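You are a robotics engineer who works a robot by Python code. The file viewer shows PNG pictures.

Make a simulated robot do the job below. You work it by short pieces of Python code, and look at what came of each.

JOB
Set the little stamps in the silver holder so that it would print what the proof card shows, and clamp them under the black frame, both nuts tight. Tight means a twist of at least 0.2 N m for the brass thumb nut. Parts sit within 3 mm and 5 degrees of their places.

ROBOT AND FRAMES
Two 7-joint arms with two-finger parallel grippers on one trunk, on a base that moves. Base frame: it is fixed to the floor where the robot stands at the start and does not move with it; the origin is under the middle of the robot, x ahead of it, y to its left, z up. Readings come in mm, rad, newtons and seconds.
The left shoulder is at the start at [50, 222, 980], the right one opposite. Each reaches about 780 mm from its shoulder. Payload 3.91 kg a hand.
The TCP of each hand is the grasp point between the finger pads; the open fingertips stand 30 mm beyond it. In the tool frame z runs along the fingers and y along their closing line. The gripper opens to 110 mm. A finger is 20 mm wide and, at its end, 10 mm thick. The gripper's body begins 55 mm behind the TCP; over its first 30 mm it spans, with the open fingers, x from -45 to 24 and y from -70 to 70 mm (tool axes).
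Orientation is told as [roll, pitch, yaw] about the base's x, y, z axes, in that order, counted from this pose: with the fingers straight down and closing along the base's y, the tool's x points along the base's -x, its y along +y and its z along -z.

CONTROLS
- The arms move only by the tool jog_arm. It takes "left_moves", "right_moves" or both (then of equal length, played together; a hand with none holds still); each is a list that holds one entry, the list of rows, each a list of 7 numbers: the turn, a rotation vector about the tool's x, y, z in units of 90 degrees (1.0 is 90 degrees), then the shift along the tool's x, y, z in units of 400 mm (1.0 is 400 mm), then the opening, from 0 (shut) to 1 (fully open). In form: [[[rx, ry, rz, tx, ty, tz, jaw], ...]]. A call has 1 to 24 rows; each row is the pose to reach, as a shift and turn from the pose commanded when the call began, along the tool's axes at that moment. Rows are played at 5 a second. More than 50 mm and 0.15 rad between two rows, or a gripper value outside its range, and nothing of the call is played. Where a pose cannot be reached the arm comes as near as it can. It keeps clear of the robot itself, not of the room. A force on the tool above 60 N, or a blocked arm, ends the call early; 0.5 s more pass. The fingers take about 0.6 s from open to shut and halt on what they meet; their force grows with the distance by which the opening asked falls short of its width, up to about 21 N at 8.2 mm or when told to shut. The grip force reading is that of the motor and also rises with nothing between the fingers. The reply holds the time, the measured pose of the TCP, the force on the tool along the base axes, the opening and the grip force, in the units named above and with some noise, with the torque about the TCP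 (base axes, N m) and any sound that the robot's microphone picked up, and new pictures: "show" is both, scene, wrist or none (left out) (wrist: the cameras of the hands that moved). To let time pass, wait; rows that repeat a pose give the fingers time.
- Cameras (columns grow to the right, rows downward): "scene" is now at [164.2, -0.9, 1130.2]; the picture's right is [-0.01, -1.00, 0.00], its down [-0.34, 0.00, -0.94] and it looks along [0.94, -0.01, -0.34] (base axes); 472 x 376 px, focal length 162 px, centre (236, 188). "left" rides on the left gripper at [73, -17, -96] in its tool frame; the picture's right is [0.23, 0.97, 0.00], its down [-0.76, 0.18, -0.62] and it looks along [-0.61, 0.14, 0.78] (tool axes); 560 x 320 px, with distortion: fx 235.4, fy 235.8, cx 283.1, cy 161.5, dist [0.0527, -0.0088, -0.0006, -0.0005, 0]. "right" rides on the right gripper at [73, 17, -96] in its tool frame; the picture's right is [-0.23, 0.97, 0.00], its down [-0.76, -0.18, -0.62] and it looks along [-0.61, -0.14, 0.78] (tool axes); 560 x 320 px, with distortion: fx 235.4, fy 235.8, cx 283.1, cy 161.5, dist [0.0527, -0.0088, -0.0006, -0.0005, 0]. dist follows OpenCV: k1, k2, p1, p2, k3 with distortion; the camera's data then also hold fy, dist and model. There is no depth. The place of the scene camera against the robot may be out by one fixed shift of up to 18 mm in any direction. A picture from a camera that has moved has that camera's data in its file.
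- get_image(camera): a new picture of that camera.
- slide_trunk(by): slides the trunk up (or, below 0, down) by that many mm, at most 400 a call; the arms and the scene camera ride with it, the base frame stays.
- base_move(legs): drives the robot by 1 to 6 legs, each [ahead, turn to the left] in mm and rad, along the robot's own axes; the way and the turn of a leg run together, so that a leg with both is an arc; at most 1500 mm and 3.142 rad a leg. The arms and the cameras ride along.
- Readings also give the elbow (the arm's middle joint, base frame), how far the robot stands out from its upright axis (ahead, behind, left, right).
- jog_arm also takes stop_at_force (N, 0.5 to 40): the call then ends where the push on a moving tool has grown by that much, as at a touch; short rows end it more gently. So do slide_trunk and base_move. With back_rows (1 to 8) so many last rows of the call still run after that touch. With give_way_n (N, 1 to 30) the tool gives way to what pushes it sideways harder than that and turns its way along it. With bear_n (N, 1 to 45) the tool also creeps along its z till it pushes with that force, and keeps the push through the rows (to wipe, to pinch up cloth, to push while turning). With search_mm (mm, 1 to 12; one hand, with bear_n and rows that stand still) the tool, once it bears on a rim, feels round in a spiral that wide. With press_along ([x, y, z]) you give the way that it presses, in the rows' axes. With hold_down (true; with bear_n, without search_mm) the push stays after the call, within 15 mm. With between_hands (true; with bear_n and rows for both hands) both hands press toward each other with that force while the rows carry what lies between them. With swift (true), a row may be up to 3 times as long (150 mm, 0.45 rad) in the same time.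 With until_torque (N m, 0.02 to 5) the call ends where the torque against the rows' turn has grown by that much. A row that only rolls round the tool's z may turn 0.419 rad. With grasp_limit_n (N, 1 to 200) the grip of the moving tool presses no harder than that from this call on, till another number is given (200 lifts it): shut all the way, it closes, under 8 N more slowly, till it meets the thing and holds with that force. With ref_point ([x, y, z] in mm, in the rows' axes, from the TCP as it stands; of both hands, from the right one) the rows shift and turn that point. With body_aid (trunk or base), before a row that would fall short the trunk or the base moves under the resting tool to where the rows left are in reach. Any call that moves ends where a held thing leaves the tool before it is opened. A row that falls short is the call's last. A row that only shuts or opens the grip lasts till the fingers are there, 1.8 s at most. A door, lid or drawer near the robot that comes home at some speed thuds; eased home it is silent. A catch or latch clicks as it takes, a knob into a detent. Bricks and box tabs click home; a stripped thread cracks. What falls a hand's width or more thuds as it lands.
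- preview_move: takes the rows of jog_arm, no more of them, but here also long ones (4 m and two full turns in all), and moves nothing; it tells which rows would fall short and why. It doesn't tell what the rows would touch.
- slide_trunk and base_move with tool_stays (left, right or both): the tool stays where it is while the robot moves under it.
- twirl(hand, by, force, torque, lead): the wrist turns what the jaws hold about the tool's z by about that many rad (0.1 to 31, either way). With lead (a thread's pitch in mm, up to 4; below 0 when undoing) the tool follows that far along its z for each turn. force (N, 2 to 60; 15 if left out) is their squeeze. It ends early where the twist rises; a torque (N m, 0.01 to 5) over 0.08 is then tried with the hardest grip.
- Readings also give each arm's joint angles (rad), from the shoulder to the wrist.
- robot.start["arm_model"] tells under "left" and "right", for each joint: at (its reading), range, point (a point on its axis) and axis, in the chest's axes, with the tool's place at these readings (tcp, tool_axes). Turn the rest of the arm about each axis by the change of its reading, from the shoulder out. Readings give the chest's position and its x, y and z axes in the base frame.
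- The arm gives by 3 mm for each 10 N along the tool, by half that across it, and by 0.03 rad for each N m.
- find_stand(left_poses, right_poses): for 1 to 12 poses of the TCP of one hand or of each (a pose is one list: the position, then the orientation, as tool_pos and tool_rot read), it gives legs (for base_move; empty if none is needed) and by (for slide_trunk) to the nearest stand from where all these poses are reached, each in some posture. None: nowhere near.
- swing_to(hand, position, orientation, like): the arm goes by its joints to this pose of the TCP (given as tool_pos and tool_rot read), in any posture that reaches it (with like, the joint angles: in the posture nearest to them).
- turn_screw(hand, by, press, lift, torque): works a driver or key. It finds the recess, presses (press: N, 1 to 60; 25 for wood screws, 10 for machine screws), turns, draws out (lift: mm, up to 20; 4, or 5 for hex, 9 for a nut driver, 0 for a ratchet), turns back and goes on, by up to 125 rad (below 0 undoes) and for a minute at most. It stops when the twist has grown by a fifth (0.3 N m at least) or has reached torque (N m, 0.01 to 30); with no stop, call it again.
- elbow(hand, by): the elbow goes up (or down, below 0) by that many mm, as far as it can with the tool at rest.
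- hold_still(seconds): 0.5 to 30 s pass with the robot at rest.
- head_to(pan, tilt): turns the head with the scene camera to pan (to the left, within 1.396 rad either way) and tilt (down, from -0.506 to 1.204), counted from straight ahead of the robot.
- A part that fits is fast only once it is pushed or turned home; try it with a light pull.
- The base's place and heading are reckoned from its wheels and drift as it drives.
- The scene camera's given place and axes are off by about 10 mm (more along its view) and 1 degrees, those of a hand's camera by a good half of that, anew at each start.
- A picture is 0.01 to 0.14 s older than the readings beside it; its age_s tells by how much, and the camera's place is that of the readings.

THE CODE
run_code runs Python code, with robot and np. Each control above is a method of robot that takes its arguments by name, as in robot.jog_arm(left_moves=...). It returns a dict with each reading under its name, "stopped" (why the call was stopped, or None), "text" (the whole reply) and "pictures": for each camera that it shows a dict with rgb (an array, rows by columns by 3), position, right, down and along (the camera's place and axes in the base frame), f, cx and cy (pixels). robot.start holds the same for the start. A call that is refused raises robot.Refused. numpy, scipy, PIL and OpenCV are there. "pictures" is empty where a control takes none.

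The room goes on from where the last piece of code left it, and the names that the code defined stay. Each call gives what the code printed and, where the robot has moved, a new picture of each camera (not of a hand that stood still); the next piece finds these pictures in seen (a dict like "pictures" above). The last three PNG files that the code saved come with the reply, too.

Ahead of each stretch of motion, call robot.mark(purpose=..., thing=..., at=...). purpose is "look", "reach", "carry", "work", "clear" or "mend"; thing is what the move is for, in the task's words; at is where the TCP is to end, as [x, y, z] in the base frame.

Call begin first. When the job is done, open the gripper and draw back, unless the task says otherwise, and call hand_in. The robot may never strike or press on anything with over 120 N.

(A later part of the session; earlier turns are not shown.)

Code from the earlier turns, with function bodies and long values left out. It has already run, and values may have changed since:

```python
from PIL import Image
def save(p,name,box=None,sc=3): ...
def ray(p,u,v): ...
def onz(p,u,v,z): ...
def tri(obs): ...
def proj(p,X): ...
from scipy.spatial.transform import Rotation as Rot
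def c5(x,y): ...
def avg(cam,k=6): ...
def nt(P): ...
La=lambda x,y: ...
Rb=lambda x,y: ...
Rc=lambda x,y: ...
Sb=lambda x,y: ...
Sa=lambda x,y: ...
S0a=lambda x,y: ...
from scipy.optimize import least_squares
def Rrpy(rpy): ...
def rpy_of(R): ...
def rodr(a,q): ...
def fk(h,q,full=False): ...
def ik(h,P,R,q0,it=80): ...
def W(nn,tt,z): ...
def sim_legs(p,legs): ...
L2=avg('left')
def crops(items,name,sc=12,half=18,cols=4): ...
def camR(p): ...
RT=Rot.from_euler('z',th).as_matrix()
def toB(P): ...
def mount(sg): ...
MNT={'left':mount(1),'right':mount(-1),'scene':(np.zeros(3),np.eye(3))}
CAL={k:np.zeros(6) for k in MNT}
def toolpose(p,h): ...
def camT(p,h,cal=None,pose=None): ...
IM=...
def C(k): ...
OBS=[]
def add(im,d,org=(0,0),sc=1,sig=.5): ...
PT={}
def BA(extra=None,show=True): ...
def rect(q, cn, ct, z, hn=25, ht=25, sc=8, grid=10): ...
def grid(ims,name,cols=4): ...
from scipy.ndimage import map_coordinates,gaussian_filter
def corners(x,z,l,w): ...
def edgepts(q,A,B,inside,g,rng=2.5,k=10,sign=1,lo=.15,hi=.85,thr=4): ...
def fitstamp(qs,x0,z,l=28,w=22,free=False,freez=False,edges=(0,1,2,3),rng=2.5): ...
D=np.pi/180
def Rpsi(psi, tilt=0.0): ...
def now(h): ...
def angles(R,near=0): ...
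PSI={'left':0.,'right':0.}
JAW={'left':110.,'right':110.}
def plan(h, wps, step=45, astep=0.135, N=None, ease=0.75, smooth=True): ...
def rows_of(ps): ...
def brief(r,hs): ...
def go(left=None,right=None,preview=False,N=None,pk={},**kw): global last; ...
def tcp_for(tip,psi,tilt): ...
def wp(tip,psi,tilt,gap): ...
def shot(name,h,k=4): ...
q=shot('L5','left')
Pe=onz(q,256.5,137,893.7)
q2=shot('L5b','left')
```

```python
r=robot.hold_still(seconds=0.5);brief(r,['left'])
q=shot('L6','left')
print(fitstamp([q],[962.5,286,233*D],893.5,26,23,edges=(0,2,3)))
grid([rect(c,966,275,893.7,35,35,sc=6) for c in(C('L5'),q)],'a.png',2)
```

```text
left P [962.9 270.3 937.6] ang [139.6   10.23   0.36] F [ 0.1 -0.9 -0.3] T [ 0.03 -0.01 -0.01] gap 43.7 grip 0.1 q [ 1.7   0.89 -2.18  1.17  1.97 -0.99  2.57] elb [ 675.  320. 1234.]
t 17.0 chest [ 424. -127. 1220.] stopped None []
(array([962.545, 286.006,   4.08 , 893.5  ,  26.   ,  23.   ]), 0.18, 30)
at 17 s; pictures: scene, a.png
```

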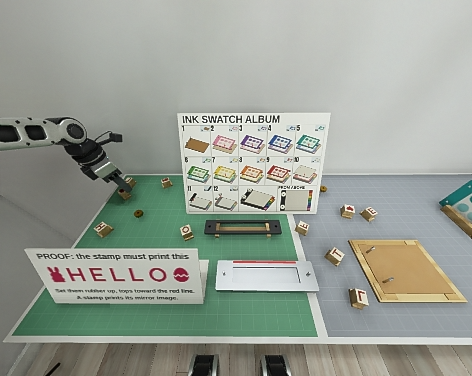

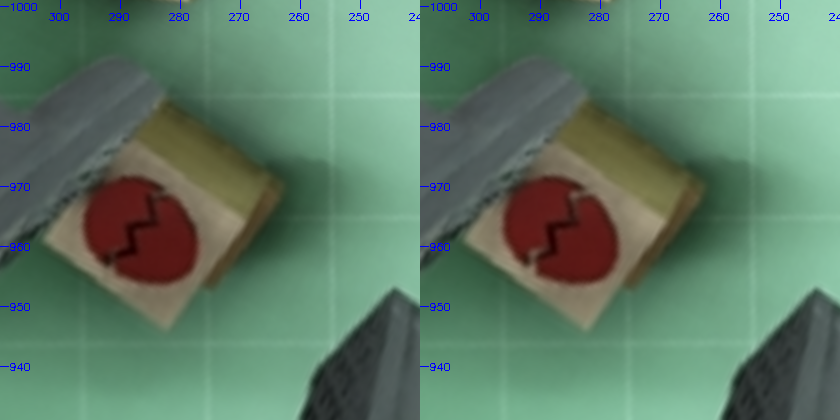

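```python
from scipy.ndimage import binary_erosion,uniform_filter1d
def greenmask(q):
    a=np.asarray(q['rgb'],float);return binary_erosion((a[...,1]>a[...,0]*1.15+4)&(a[...,1]>a[...,2]*1.05)&(a[...,2]>a[...,0]*1.02)&(a[...,1]>70)&(np.arange(a.shape[0])[:,None]<(232 if a.shape[0]==320 else 999)),iterations=4)
for k,c in(('L3',(980,215)),('L4',(960,170)),('L6',(940,230)),('L2',(880,150))):
    im=rect(C(k),*c,863,60,60,4,grid=0).astype(float)[...,0];hp=np.clip(im-gaussian_filter(im,8),-5,5)
    out=[]
    for ax in(1,0):
        pr=np.median(hp,axis=ax);co=c[1-ax]+60-(np.arange(len(pr))+.5)/4
        out.append([round(co[i],1) for i in range(20,len(pr)-20) if pr[i]==pr[max(0,i-60):i+60].max()])
    print(k,np.array(out[0]),np.array(out[1]))
crops([(IM['L3'][0],218,115),(IM['L3'][0],333,138),(IM['L4'][0],228,118),(IM['L4'][0],324,136),(IM['L6'][0],235,118),(IM['L6'][0],318,135)],'a.png',sc=12,half=22,cols=3)
```

```text
L3 [1030.4 1005.4  980.4  955.6  955.4  930.6  930.4  930.1] [254.9 229.6 204.6 179.9]
L4 [1004.1 1003.9 1003.6  979.4  979.1  978.9  978.6  954.9  954.6  954.4
  954.1  929.6  929.4  929.1] [204.9 204.6 204.4 180.1 179.9 154.9 154.6 129.9 129.6 129.4]
L6 [979.6 979.4 979.1 955.1 954.9 954.6 929.9 929.6 929.4 904.9 904.6 904.4] [281.9 281.6 257.1 256.9 256.6 232.1 231.9 231.6 231.4 207.1 206.9 206.6
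 206.4 182.4 182.1 181.9 181.6]
L2 [929.4 903.9 878.9 853.4 828.4] [201.9 177.6 152.1 126.6 100.6]
at 17 s; pictures: a.png
```

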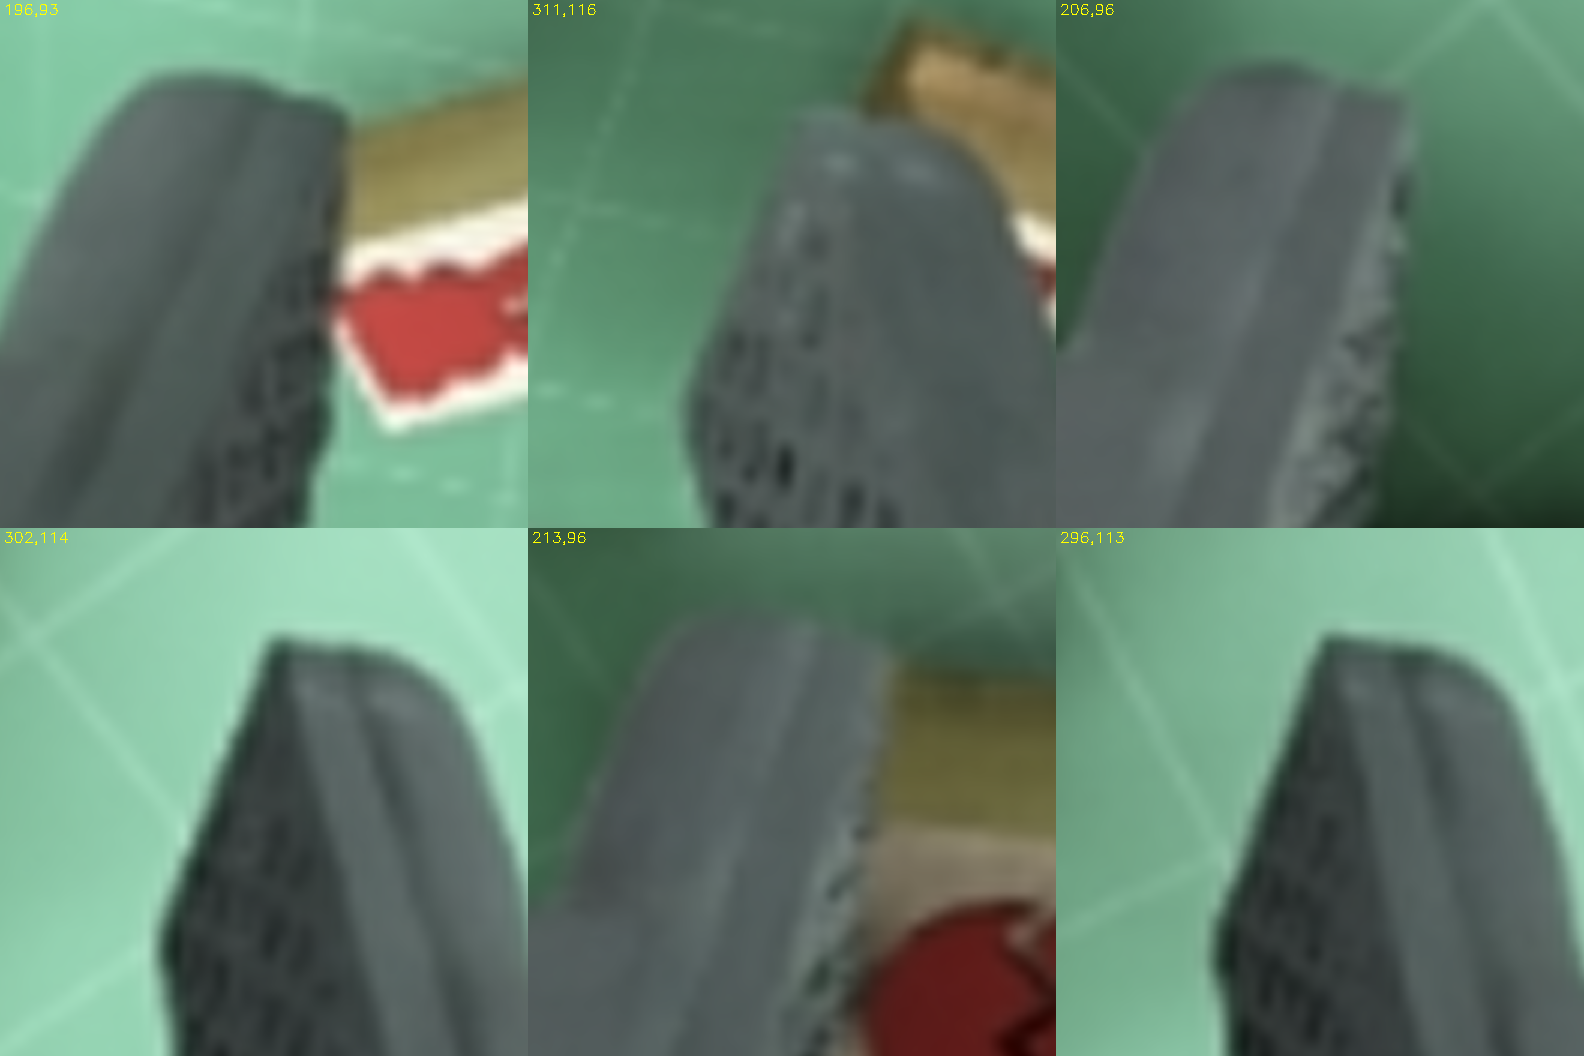

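```python
GR=dict(n0=904.7,t0=205.0,z=863.0,yaw=0.0,s=25.0)
def moved(q,d):
    Rc=Rot.from_rotvec(d[3:]).as_matrix()@np.c_[q['right'],q['down'],q['along']];o=dict(q);o.update(position=q['position']+d[:3],right=Rc[:,0],down=Rc[:,1],along=Rc[:,2]);return o
def gridpts(q,rng_mm=4,maskf=greenmask,lim=((597,1072),(-275,334)),G=None,maxd=900):
    G=G or GR;g=np.log(np.asarray(q['rgb'],float).mean(2)+5);g=gaussian_filter(g,.6)-gaussian_filter(g,2.5);mk=maskf(q);H_,W_=g.shape;X=[];Dn=[]
    for ax in(0,1):
        o=G['n0'] if ax==0 else G['t0'];o2=G['t0'] if ax==0 else G['n0']
        for a in o+G['s']*np.arange(-60,60):
            if not lim[ax][0]<a<lim[ax][1]: continue
            for b in o2+G['s']/2*(np.arange(-120,120)+.5):
                if lim[1-ax][0]<b<lim[1-ax][1]: X.append([a,b,G['z']] if ax==0 else [b,a,G['z']]);Dn.append(ax)
    X=np.array(X);Dn=np.array(Dn);rel=X-q['position'];di=np.linalg.norm(rel,axis=1);ok=(rel@q['along']>.55*di)&(di<maxd);X=X[ok];Dn=Dn[ok]
    E=np.eye(3);uv=proj(q,X);da=proj(q,X+E[1-Dn])-uv;dn=proj(q,X+E[Dn])-uv;out=[]
    for x,c,a,b,ax in zip(X,uv,da,dn,Dn):
        m=np.array([-a[1],a[0]])/np.linalg.norm(a);pp=abs(m@b)
        if pp<.28: continue
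        R_=max(1.8,rng_mm*pp);ss=np.arange(-R_,R_,.1);ee=np.linspace(-4.5,4.5,13)
        U=c[None,None]+ss[:,None,None]*m+ee[None,:,None]*a
        if U.min()<2 or U[...,0].max()>W_-3 or U[...,1].max()>H_-3 or not mk[U[...,1].round().astype(int),U[...,0].round().astype(int)].all(): continue
        pr=map_coordinates(g,[U[...,1],U[...,0]],order=3,prefilter=False).mean(1);i=pr.argmax()
        if 0<i<len(ss)-1 and pr[i]>.006: out.append((x,c+ss[i]*m,m))
    return [np.array(a) for a in zip(*out)]
def gridfit(q,**kw):
    d=np.zeros(6)
    for rg in(5,2):
        X,uv,m=gridpts(moved(q,d),rg,**kw)
        so=least_squares(lambda y:np.r_[((proj(moved(q,y),X)-uv)*m).sum(1)/.15,y/[3,3,3,.01,.01,.01]],d,loss='cauchy',x_scale=[1,1,1,.003,.003,.003]);d=so.x
    return d,(X,uv,m),np.median(np.abs(so.fun))*.15
GO={}
for k in('L2','L3','L4','L5','L6','R2','S2'):
    d,GO[k],e=gridfit(C(k));print(k,d*[1,1,1,1e3,1e3,1e3],len(GO[k][0]),round(e,3))
    if k in('L4','L6'): print('  Ll',fitstamp([moved(C(k),d)],[1016.5,288.3,-8*D],893.5,26,20,free=True,rng=3.5))
```

```text
L2 [ 2.414  4.563 -5.517  0.377  0.037 -2.639] 360 0.102
L3 [-0.68  -0.269 -0.835  3.172 -0.483 -3.068] 210 0.097
L4 [-0.021 -0.166  0.421  1.062 -2.793 -3.956] 291 0.107
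  Ll (array([1017.343,  288.509,   -0.147,  893.5  ,   25.71 ,   19.855]), 0.25, 38)
L5 [-0.356 -2.385  0.086  1.281 -2.567 -4.638] 233 0.117
L6 [-0.326 -2.364  0.097  1.321 -2.431 -4.805] 231 0.115
  Ll (array([1017.234,  288.854,   -0.144,  893.5  ,   25.675,   19.84 ]), 0.07, 40)
R2 [ 1.804 12.71  -2.423 -7.414  2.165 -7.839] 230 0.161
S2 [ 4.471  6.056 -4.221  0.879  2.287 -1.601] 273 0.157
at 17 s; pictures: none, as the robot has not moved
```

```python
FO={'left':[(110,1,-1,181.5,91.9),(110,-1,-1,182.9,122.9),(110,1,1,369.2,131.5),(110,-1,1,356.2,155.8),(63.4,1,-1,224.8,101.7),(63.4,-1,-1,223.2,128.3),(63.4,1,1,333.2,124),(63.4,-1,1,323.2,149.7),(51.7,1,-1,235.4,103.8),(51.7,1,1,324.2,122.4),(51.7,-1,1,314.7,148.2),(43.7,1,-1,243.2,105.2),(43.7,1,1,317.8,121.2),(43.7,-1,1,308.3,147.7)],
'right':[(109.6,1,-1,191.6,139.2),(109.6,-1,-1,205.2,163.1),(109.6,1,1,374.9,98.4),(109.6,-1,1,374.4,128.2)]}
def calib(h,keys,fixG=False):
    F=np.array(FO[h]);g0=np.array([GR['n0'],GR['t0'],0])
    def res(x):
        cal=x[:6];out=[cal/[4,4,4,.008,.008,.008],[(x[6]-10)/.4,x[7]/.6],x[8:12]/([.05,.05,.05,1e-4] if fixG else [10,10,10,.1])]
        q=camT(L2,h,cal,(np.zeros(3),np.eye(3)));out.append((proj(q,np.c_[F[:,1]*x[6],F[:,2]*(F[:,0]+x[7])/2,np.full(len(F),30)])-F[:,3:]).ravel()/.4)
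        for i,k in enumerate(keys):
            d=x[12+6*i:18+6*i];P,Rt=toolpose(IM[k][0],h);q=camT(IM[k][0],h,cal,(P+d[:3],Rot.from_rotvec(d[3:]).as_matrix()@Rt));X,uv,m=GO[k]
            X=(X-g0)@rodr([0,0,1],x[11]).T+g0+x[8:11]
            e=((proj(q,X)-uv)*m).sum(1)/.2;out.append(np.sign(e)*np.sqrt(np.log1p(e*e)));out.append(d/[1.2,1.2,.8,.002,.002,.003])
        return np.concatenate(out)
    so=least_squares(res,np.r_[CAL[h],10,0,np.zeros(4+6*len(keys))],x_scale='jac');x=so.x;k3=np.array([1,1,1,1e3,1e3,1e3])
    print('cal',x[:6]*k3,'finger',x[6:8],'grid',x[8:12]*[1,1,1,1e3],'fres',so.fun[12:12+2*len(F)].round(1))
    for i,k in enumerate(keys): print(k,x[12+6*i:18+6*i]*k3)
    CAL[h]=x[:6];return x
x=calib('left',['L2','L3','L4','L6'])
for k in('L4','L6'):
    d=gridfit(C(k))[0];globals()['G'+k]=moved(C(k),d)
print(fitstamp([GL4,GL6],[1017.3,288.6,-8*D],893.5,26,20,free=True,freez=True))
crops([(IM['L6'][0],205,60),(IM['L4'][0],168,135),(IM['L6'][0],393,162),(IM['L3'][0],292,100)],'a.png',sc=10,half=38,cols=2)
```

```text
cal [  0.443   3.989   0.168 -11.941  -4.596  -1.504] finger [9.58  0.858] grid [-0.812 -0.922  1.967  7.034] fres [-0.3 -0.1  0.2 -1.6  1.   0.6  0.5  0.3  0.8 -0.7 -0.6  4.6  0.5  0.8
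 -0.9 -0.5  0.7 -0.2 -0.3  0.  -1.2 -0.9 -1.1  0.1 -0.3 -0.3 -0.  -2.5]
L2 [ 2.974  3.076 -3.441  0.791 -0.434  1.122]
L3 [-0.877 -0.422  0.594  3.134 -0.718  0.573]
L4 [-0.677 -0.18   1.58   1.093 -1.467 -0.192]
L6 [-1.408 -2.46   1.255  1.24  -1.162 -1.123]
(array([1017.268,  289.2  ,   -0.145,  892.469,   25.865,   19.987]), 0.2, 78)
at 17 s; pictures: a.png
```

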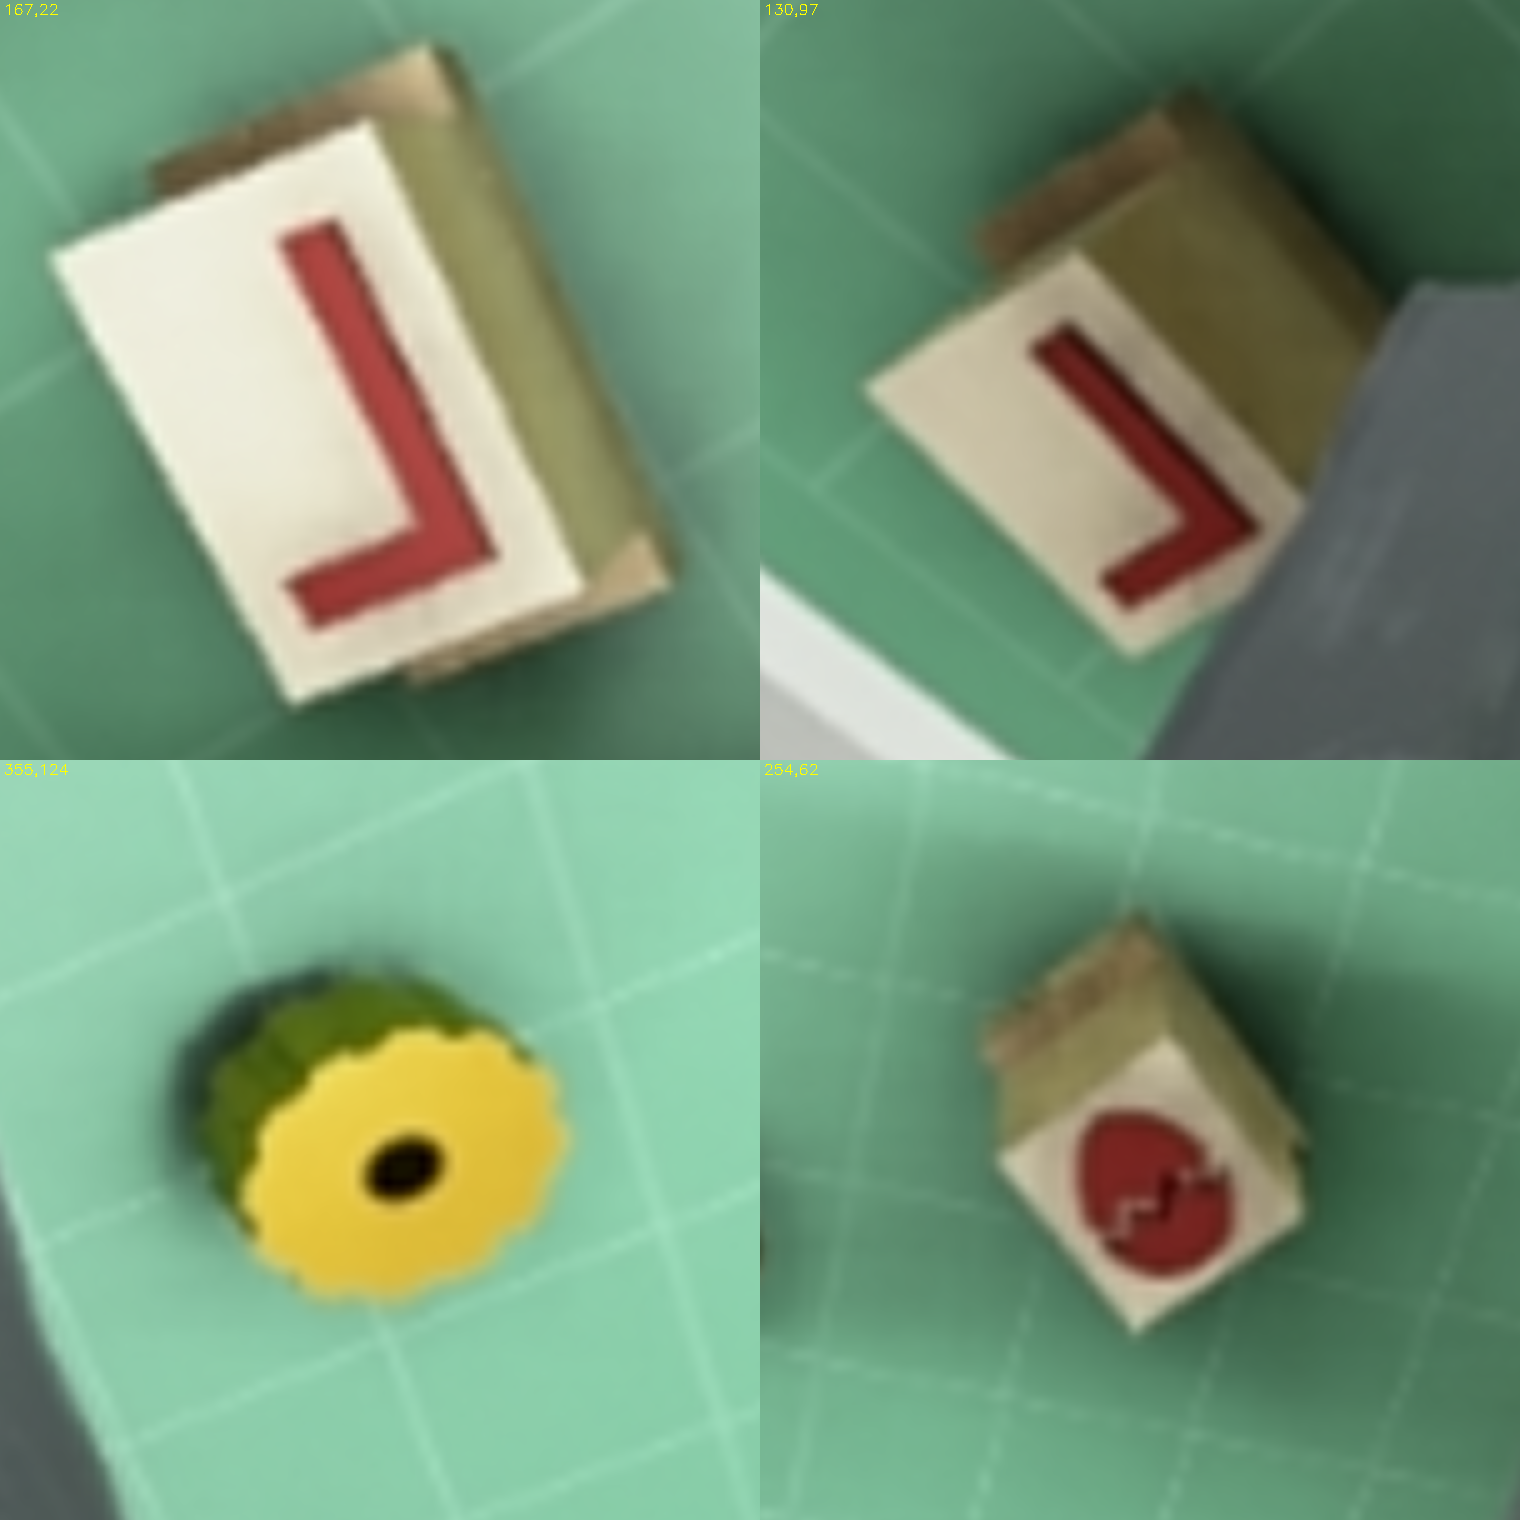

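```python
RT0=RT.copy();RT=Rot.from_euler('z',0.217).as_matrix();g0=np.array([904.7,205.,0])
OFF=g0-rodr([0,0,1],-.007)@(g0+[-.8,-.9,2.0])
def toB(P): return [float(x) for x in (RT@(np.array(P[:3],float)-OFF)).round(1)]
def toolpose(p,h):
    Rt=RT.T@camR(p)@MNT[h][1].T;return RT.T@np.array(p['position'])+OFF-Rt@MNT[h][0],Rt
COR={h:np.zeros(6) for h in MNT};GC={}
def corpose(p,h):
    P,R=toolpose(p,h);return P+COR[h][:3],Rot.from_rotvec(COR[h][3:]).as_matrix()@R
def now(h): return corpose(robot.get_image(camera=h)['pictures'][h],h)
def tool_from_cam(q,h):
    Rt=np.c_[q['right'],q['down'],q['along']]@(MNT[h][1]@Rot.from_rotvec(CAL[h][3:]).as_matrix()).T
    return q['position']-Rt@(MNT[h][0]+CAL[h][:3]),Rt
def fix(name,h=None,setcor=True,**kw):
    if h: shot(name,h)
    h=IM[name][1];d,GO[name],e=gridfit(C(name),**kw);q=GC[name]=moved(C(name),d)
    P,R=tool_from_cam(q,h);P0,R0_=toolpose(IM[name][0],h);c=np.r_[P-P0,Rot.from_matrix(R@R0_.T).as_rotvec()]
    if setcor: COR[h]=c
    print(name,'cor',(c*[1,1,1,1e3,1e3,1e3]).round(1),'n',len(GO[name][0]),'e',round(e,2),'TCP',P.round(1),'tip',(P+30*R[:,2]).round(1),angles(R,PSI.get(h,0)).round(2));return q
for k in('S2','R2','L2','L3','L4','L6'): q=fix(k)
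xl=fitstamp([GC['L4'],GC['L6']],[1017.3,289,-8*D],892.5,26,20,free=True,freez=True)[0];print(xl)
uv=np.array([(433,42),(672,585),(410,685),(146,172),(458,118),(643,532)])/10+[167,22]-np.array(.5)
def f(y):
    c=corners(xl,y[0],y[1],20);c2=corners(xl,y[0],26,20);return (proj(q,[c[3],c[2],c[1],c[0],c2[3],c2[2]])-uv).ravel()
so=least_squares(f,[870,34]);print('flange',so.x,so.fun.round(1))
for k in PT:
    o=[(GC[a[0]],a[2],a[3]) for a in OBS if a[1]==k and a[0] in GC]
    if k=='nutL': o.append((q,355+40.4-.5,124+40.8-.5))
    if len(o)>1: X,e=tri(o);PT[k]=X;print(k,X.round(1),e)
    elif o: PT[k]=onz(*o[0],PT[k][2]-1);print(k,PT[k].round(1))
xe,e,m=fitstamp([q],[963.5,284.5,233*D],892.5,26,23,edges=(0,2,3),rng=3.5);print(xe,xe[2]/D,e,m)
print(fitstamp([GC['L3']],[984.5,212,230*D],892.5,26,23,free=True))
grid([rect(q,*PT['nutL']),rect(q,*xe[:2],892.5)],'a.png',2)
```

```text
S2 cor [ 6.   2.8 -2.2  0.9  2.2  5.5] n 274 e 0.15 TCP [ 571.9 -119.4 1312.8] tip [ 592.7 -119.3 1291.2] [90.12 -0.08 44.04]
R2 cor [ 3.8  8.9 -1.  -6.4  2.2 -0.7] n 237 e 0.16 TCP [ 750.9 -219.5 1441.3] tip [ 750.9 -219.6 1411.3] [-0.23  0.1   0.27]
L2 cor [ 2.9  3.3 -4.1  0.8 -1.   1. ] n 359 e 0.1 TCP [ 780.8   70.1 1359.6] tip [ 780.9   70.1 1329.6] [ 0.06 -0.07 -0.04]
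L3 cor [-1.1 -0.7  0.6  4.7 -1.8  0.8] n 210 e 0.09 TCP [ 947.5  189.7 1037.7] tip [ 947.4  189.8 1007.7] [-0.13  0.1  -0.14]
L4 cor [-0.7 -0.2  1.6  1.6 -1.4 -0.3] n 291 e 0.11 TCP [979.3 216.1 946.5] tip [982.6 212.1 917. ] [128.68   9.86   0.13]
L6 cor [-1.4 -2.4  1.3  1.3 -1.2 -1.1] n 231 e 0.13 TCP [962.7 268.4 936.9] tip [966.9 265.1 907.3] [139.14  10.23   0.46]
[1017.271  289.198   -0.145  892.468   25.861   19.984]
flange [870.695  33.293] [-0.3  0.4 -0.2 -0.1  0.  -0.1 -0.2 -0.4  0.1 -0.6  0.4 -0.2]
E [ 877.1 -520.9  890.7] [1.2, 1.2]
F [ 826.1 -298.8  896.2] [1.1, 1.1]
H [821.5 276.2 894. ] [0.1, 0.1]
Ll [1018.1  291.1  889.5] [0.4, 0.4]
Lr [ 657.6 -373.1  892.7]
O [812.9  32.4 893.4] [0.6, 0.4, 0.2]
T [ 748.7 -360.9  891.4] [1.4, 1.4]
albBL [884.9  50.6 868.1] [0.7, 0.5, 0.8]
albBR [ 886.  -365.3  865.2] [0.3, 0.3]
albTL [1034.4   51.4 1122.8] [0.2, 0.2]
albTR [1036.7 -365.1 1120.8] [0.0, 0.0]
bunny [1018.4  153.   889.9] [1.1, 1.1, 1.5]
cardBL [647.6 288.3 866.4]
cardBR [647.8 -36.7 866.6]
cardTL [ 711.2  287.8 1001.8] [0.1, 0.1]
cardTR [ 712.8  -37.9 1001.1]
egg [983.1 212.  894.4] [0.7, 0.0, 0.7]
heart [ 888.1 -458.6  892.3] [2.1, 2.1]
holeL [830.5 -30.7 882. ] [0.3, 0.6, 0.4]
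holeR [ 831.2 -224.7  879.3] [0.2, 0.2]
matBL [1073.9  337.5  866.5] [0.4, 0.4]
matFL [595.  340.2 862.1]
matFR [ 595.4 -271.2  862.1]
nutL [882.  202.2 876. ] [1.2, 0.4, 0.9, 0.3]
nutR [ 992.5 -424.   872.9] [1.1, 1.1]
redL [ 729.8 -100.6  883.2]
redR [ 727.5 -253.3  888.8] [0.2, 0.2]
tablecorner [585.4 345.9 865. ]
[962.402 284.303   4.074 892.5    26.     23.   ] 233.4394456495341 0.13 30
(array([983.931, 212.023,   4.015, 892.5  ,  25.838,  23.007]), 0.08, 38)
at 17 s; pictures: a.png
```

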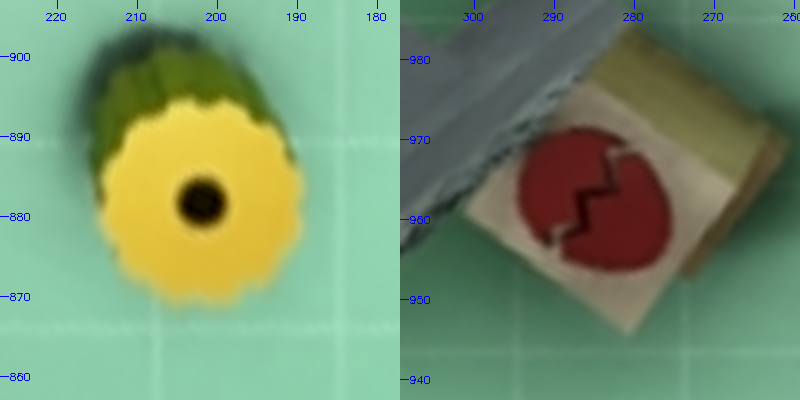

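```python
ZT=892.5
def brief(r,hs):
    for h in hs:
        P,R=now(h);a=angles(R,PSI[h]);PSI[h]=a[0]
        print(h,'tip',(P+30*R[:,2]).round(1),'ang',a.round(2),'F',(RT.T@r[h+'_contact_force']).round(1),'T',(RT.T@r[h+'_torque']).round(2),'gap',r[h+'_finger_gap'],'grip',r[h+'_grip_force'],'q',np.round(r[h+'_joint angles'],2),'elb',(RT.T@r[h+'_elbow']+OFF).round(0))
    known=('t:','left_','right_','trunk','robot x','stands','chest','head pan','left joints','right joints')
    print('t',r['t'],'stopped',r['stopped'],[l for l in r['text'].split('\n') if not l.startswith(known)])
robot.mark(purpose='reach',thing='egg stamp',at=toB(wp((962.4,284.3,879.5),143.4,10,44)))
go(left=[wp((963,282.5,902),143.2,10,44),wp((962.4,284.3,879.5),143.4,10,44)],pk=dict(step=12))
q=fix('L7','left')
print(fitstamp([q],xe[:3],ZT,26,23,edges=(0,2,3)))
save(q,'b.png',(190,50,380,200),6)
```

```text
left tip [961.9 284.1 878.5] ang [143.17   9.93   0.12] F [ 0.1 -0.3 -0.3] T [-0.01  0.    0.01] gap 43.7 grip 0.1 q [ 1.63  0.9  -2.17  1.11  1.98 -0.95  2.58] elb [ 671.  322. 1218.]
t 18.6 stopped None []
L7 cor [-1.3 -1.9  3.4  0.9 -0.6  3.2] n 159 e 0.11 TCP [957.8 287.7 910.2] tip [962.  284.6 880.7] [143.41   9.92   0.07]
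(array([962.381, 284.386,   4.073, 892.5  ,  26.   ,  23.   ]), 0.21, 30)
at 19 s; pictures: scene, left, b.png
```

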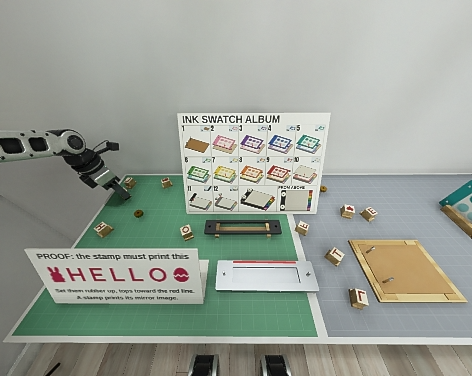

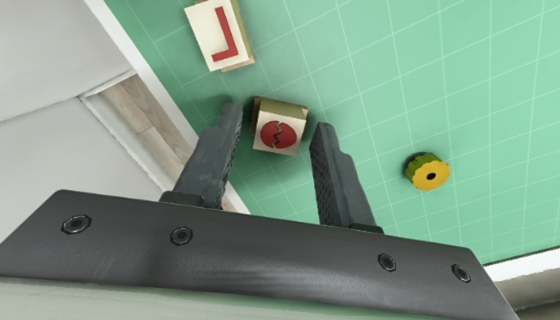

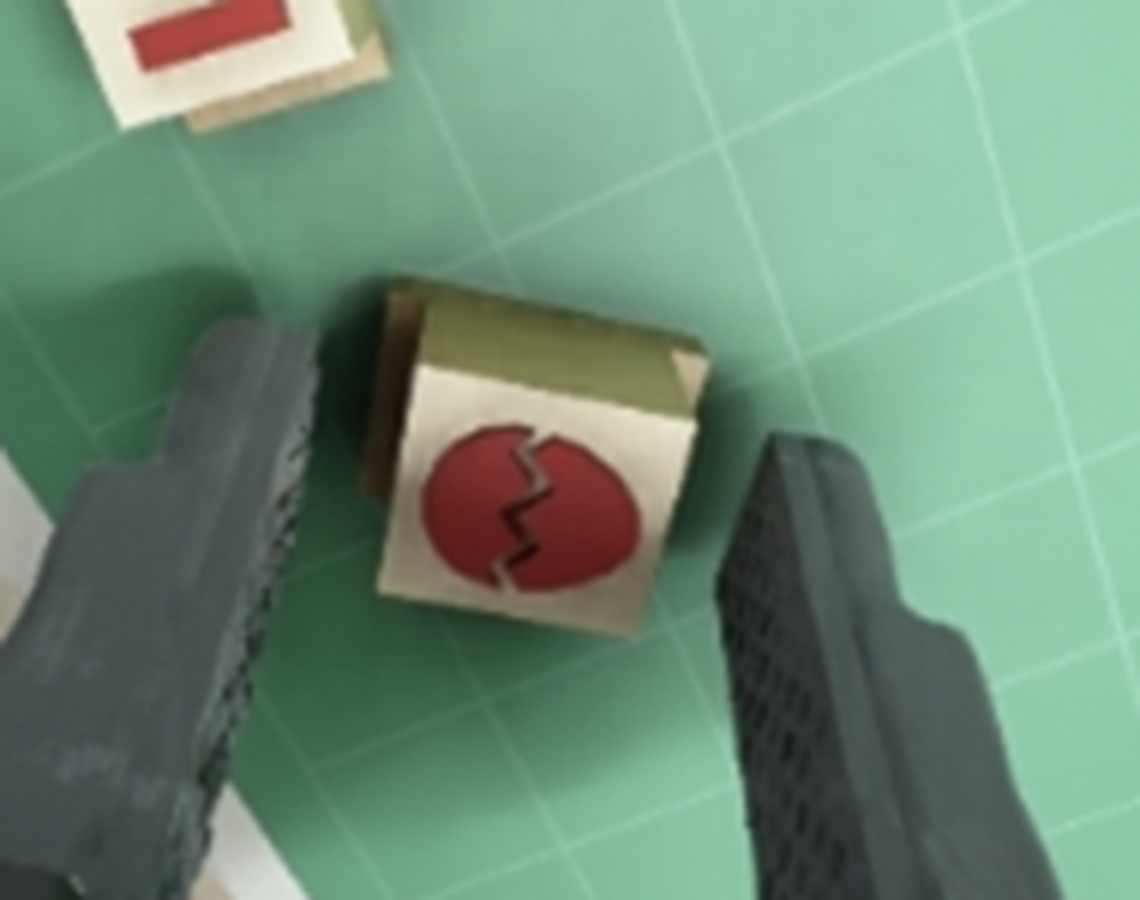

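```python
def jaw(h,gap,**kw):
    global last
    last=robot.jog_arm(**{h+'_moves':[[[0,0,0,0,0,0,gap/110]]]},**kw);JAW[h]=gap;brief(last,[h]);return last
def inhand(q,h,x,z):
    P,R=tool_from_cam(q,h);return R.T@(np.r_[x[:2],z]-P),R.T@rodr([0,0,1],x[2])
jaw('left',0)
q=fix('L8','left')
x,e,m=fitstamp([q],xe[:3],ZT,26,23);print(x,x[2]/D,e,m)
HELD={'left':inhand(q,'left',x,ZT)};print(HELD)
save(q,'b.png',(190,50,380,200),6)
path=[wp((958,279,930),138,10,0),wp((850,120,968),40,10,0),wp((785,-65,962),-55,10,0),wp((701.5,-117,920),-90,10,0)]
go(left=path,preview=True)
```

```text
left tip [961.8 284.1 881.8] ang [143.46  10.15  -0.09] F [-0.2  1.1 -0.2] T [ 0.01  0.05 -0.01] gap 24.7 grip 21.3 q [ 1.62  0.9  -2.16  1.1   1.98 -0.96  2.57] elb [ 671.  322. 1216.]
t 19.1 stopped None []
L8 cor [-0.9 -1.2  2.2  0.9  1.3  0.7] n 167 e 0.1 TCP [958.  287.9 910.1] tip [962.1 284.7 880.6] [143.32  10.05  -0.15]
[962.5   284.824   4.059 892.5    26.     23.   ] 232.5890236211057 0.36 28
{'left': (array([ 2.298, -0.284, 18.282]), array([[-0.013,  0.985,  0.175],
       [ 1.   ,  0.013,  0.003],
       [ 0.   ,  0.175, -0.985]]))}
33 left hand would fall short: row 19 (row 19: joint 3, 7 at its end (1 is at the shoulder); short by 10.0 mm and 3.63 rad; another posture of the arm reaches the last pose; with body_aid the robot looks for a place from which the rows are in reach)
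at 19 s; pictures: scene, left, b.png
```

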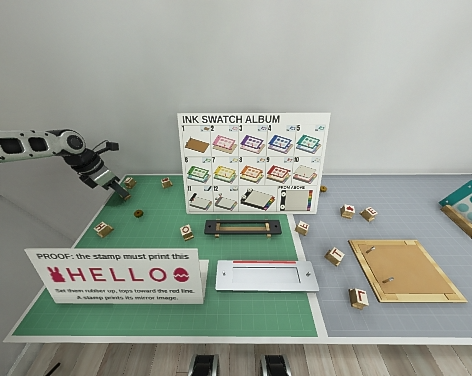

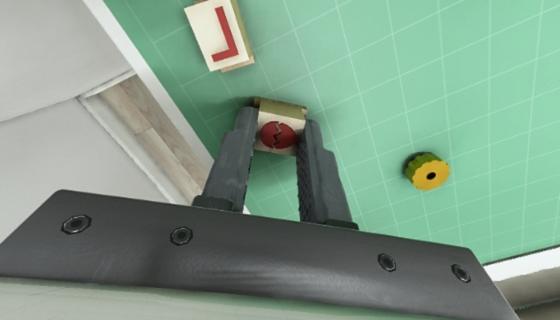

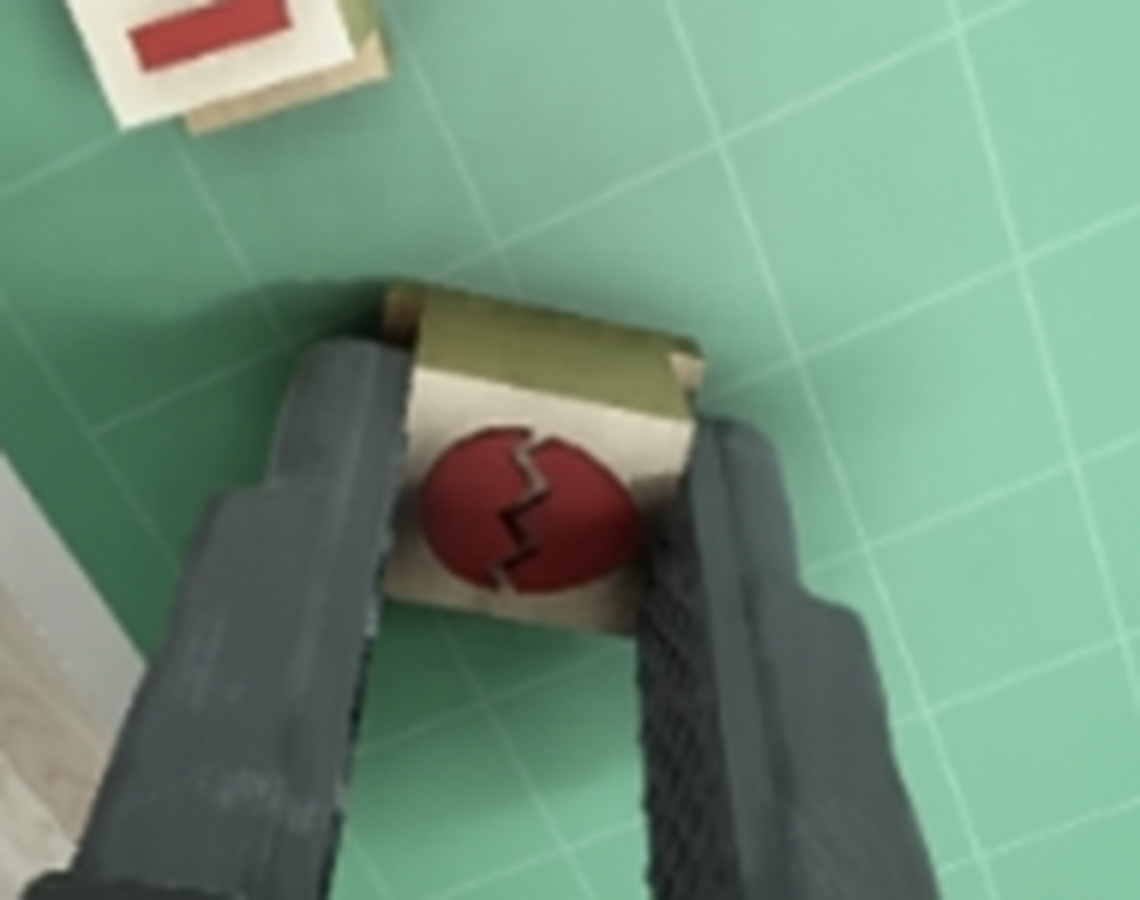

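```python
def rows_of(ps):
    P0,R0_=ps[0][:2];out=[];pv=np.zeros(3)
    for P,R,g,_ in ps[1:]:
        v=Rot.from_matrix(R0_.T@R).as_rotvec();a=np.linalg.norm(v)
        if a>1e-6:
            v2=v*(1-2*np.pi/a)
            if np.linalg.norm(v2-pv)<np.linalg.norm(v-pv): v=v2
        pv=v;out.append([float(x) for x in np.r_[v/(np.pi/2),R0_.T@(P-P0)/400,np.clip(g/110,0,1)]])
    return out
def ok(h,wps):
    p=plan(h,wps);N=len(p)-1;idx=np.linspace(0,N,min(N,24)+1).round().astype(int)
    tx=robot.preview_move(**{h+'_moves':[rows_of([p[i] for i in idx])]})['text'];print(N,tx);return 'every row' in tx
if ok('left',path):
    robot.mark(purpose='carry',thing='egg stamp',at=toB(wp((701.5,-112.3,896),-90,10,0)))
    go(left=path)
    q=fix('L9','left');shot('S9','scene')
    save(q,'b.png',(140,0,440,220),5)
    Image.fromarray(rect(q,701,-125,884,45,70,10)).save('a.png')
    save(IM['S9'][0],'c.png',(140,180,340,330),6)
```

```text
33 every row is in reach
left tip [ 703.  -118.   922.3] ang [-90.09  10.21   0.27] F [0.7 0.1 0.4] T [-0.02 -0.01  0.04] gap 24.7 grip 20.8 q [ 1.67  0.08 -1.95  1.98  1.58 -1.36  0.3 ] elb [ 772.   99. 1240.]
t 26.5 stopped None []
L9 cor [ 4.6  3.3  0.5  3.6 -0.7  1.1] n 106 e 0.09 TCP [ 708.7 -118.7  950.1] tip [ 708.6 -113.3  920.6] [-90.07  10.37   0.16]
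at 27 s; pictures: scene, left, b.png, a.png, c.png
```

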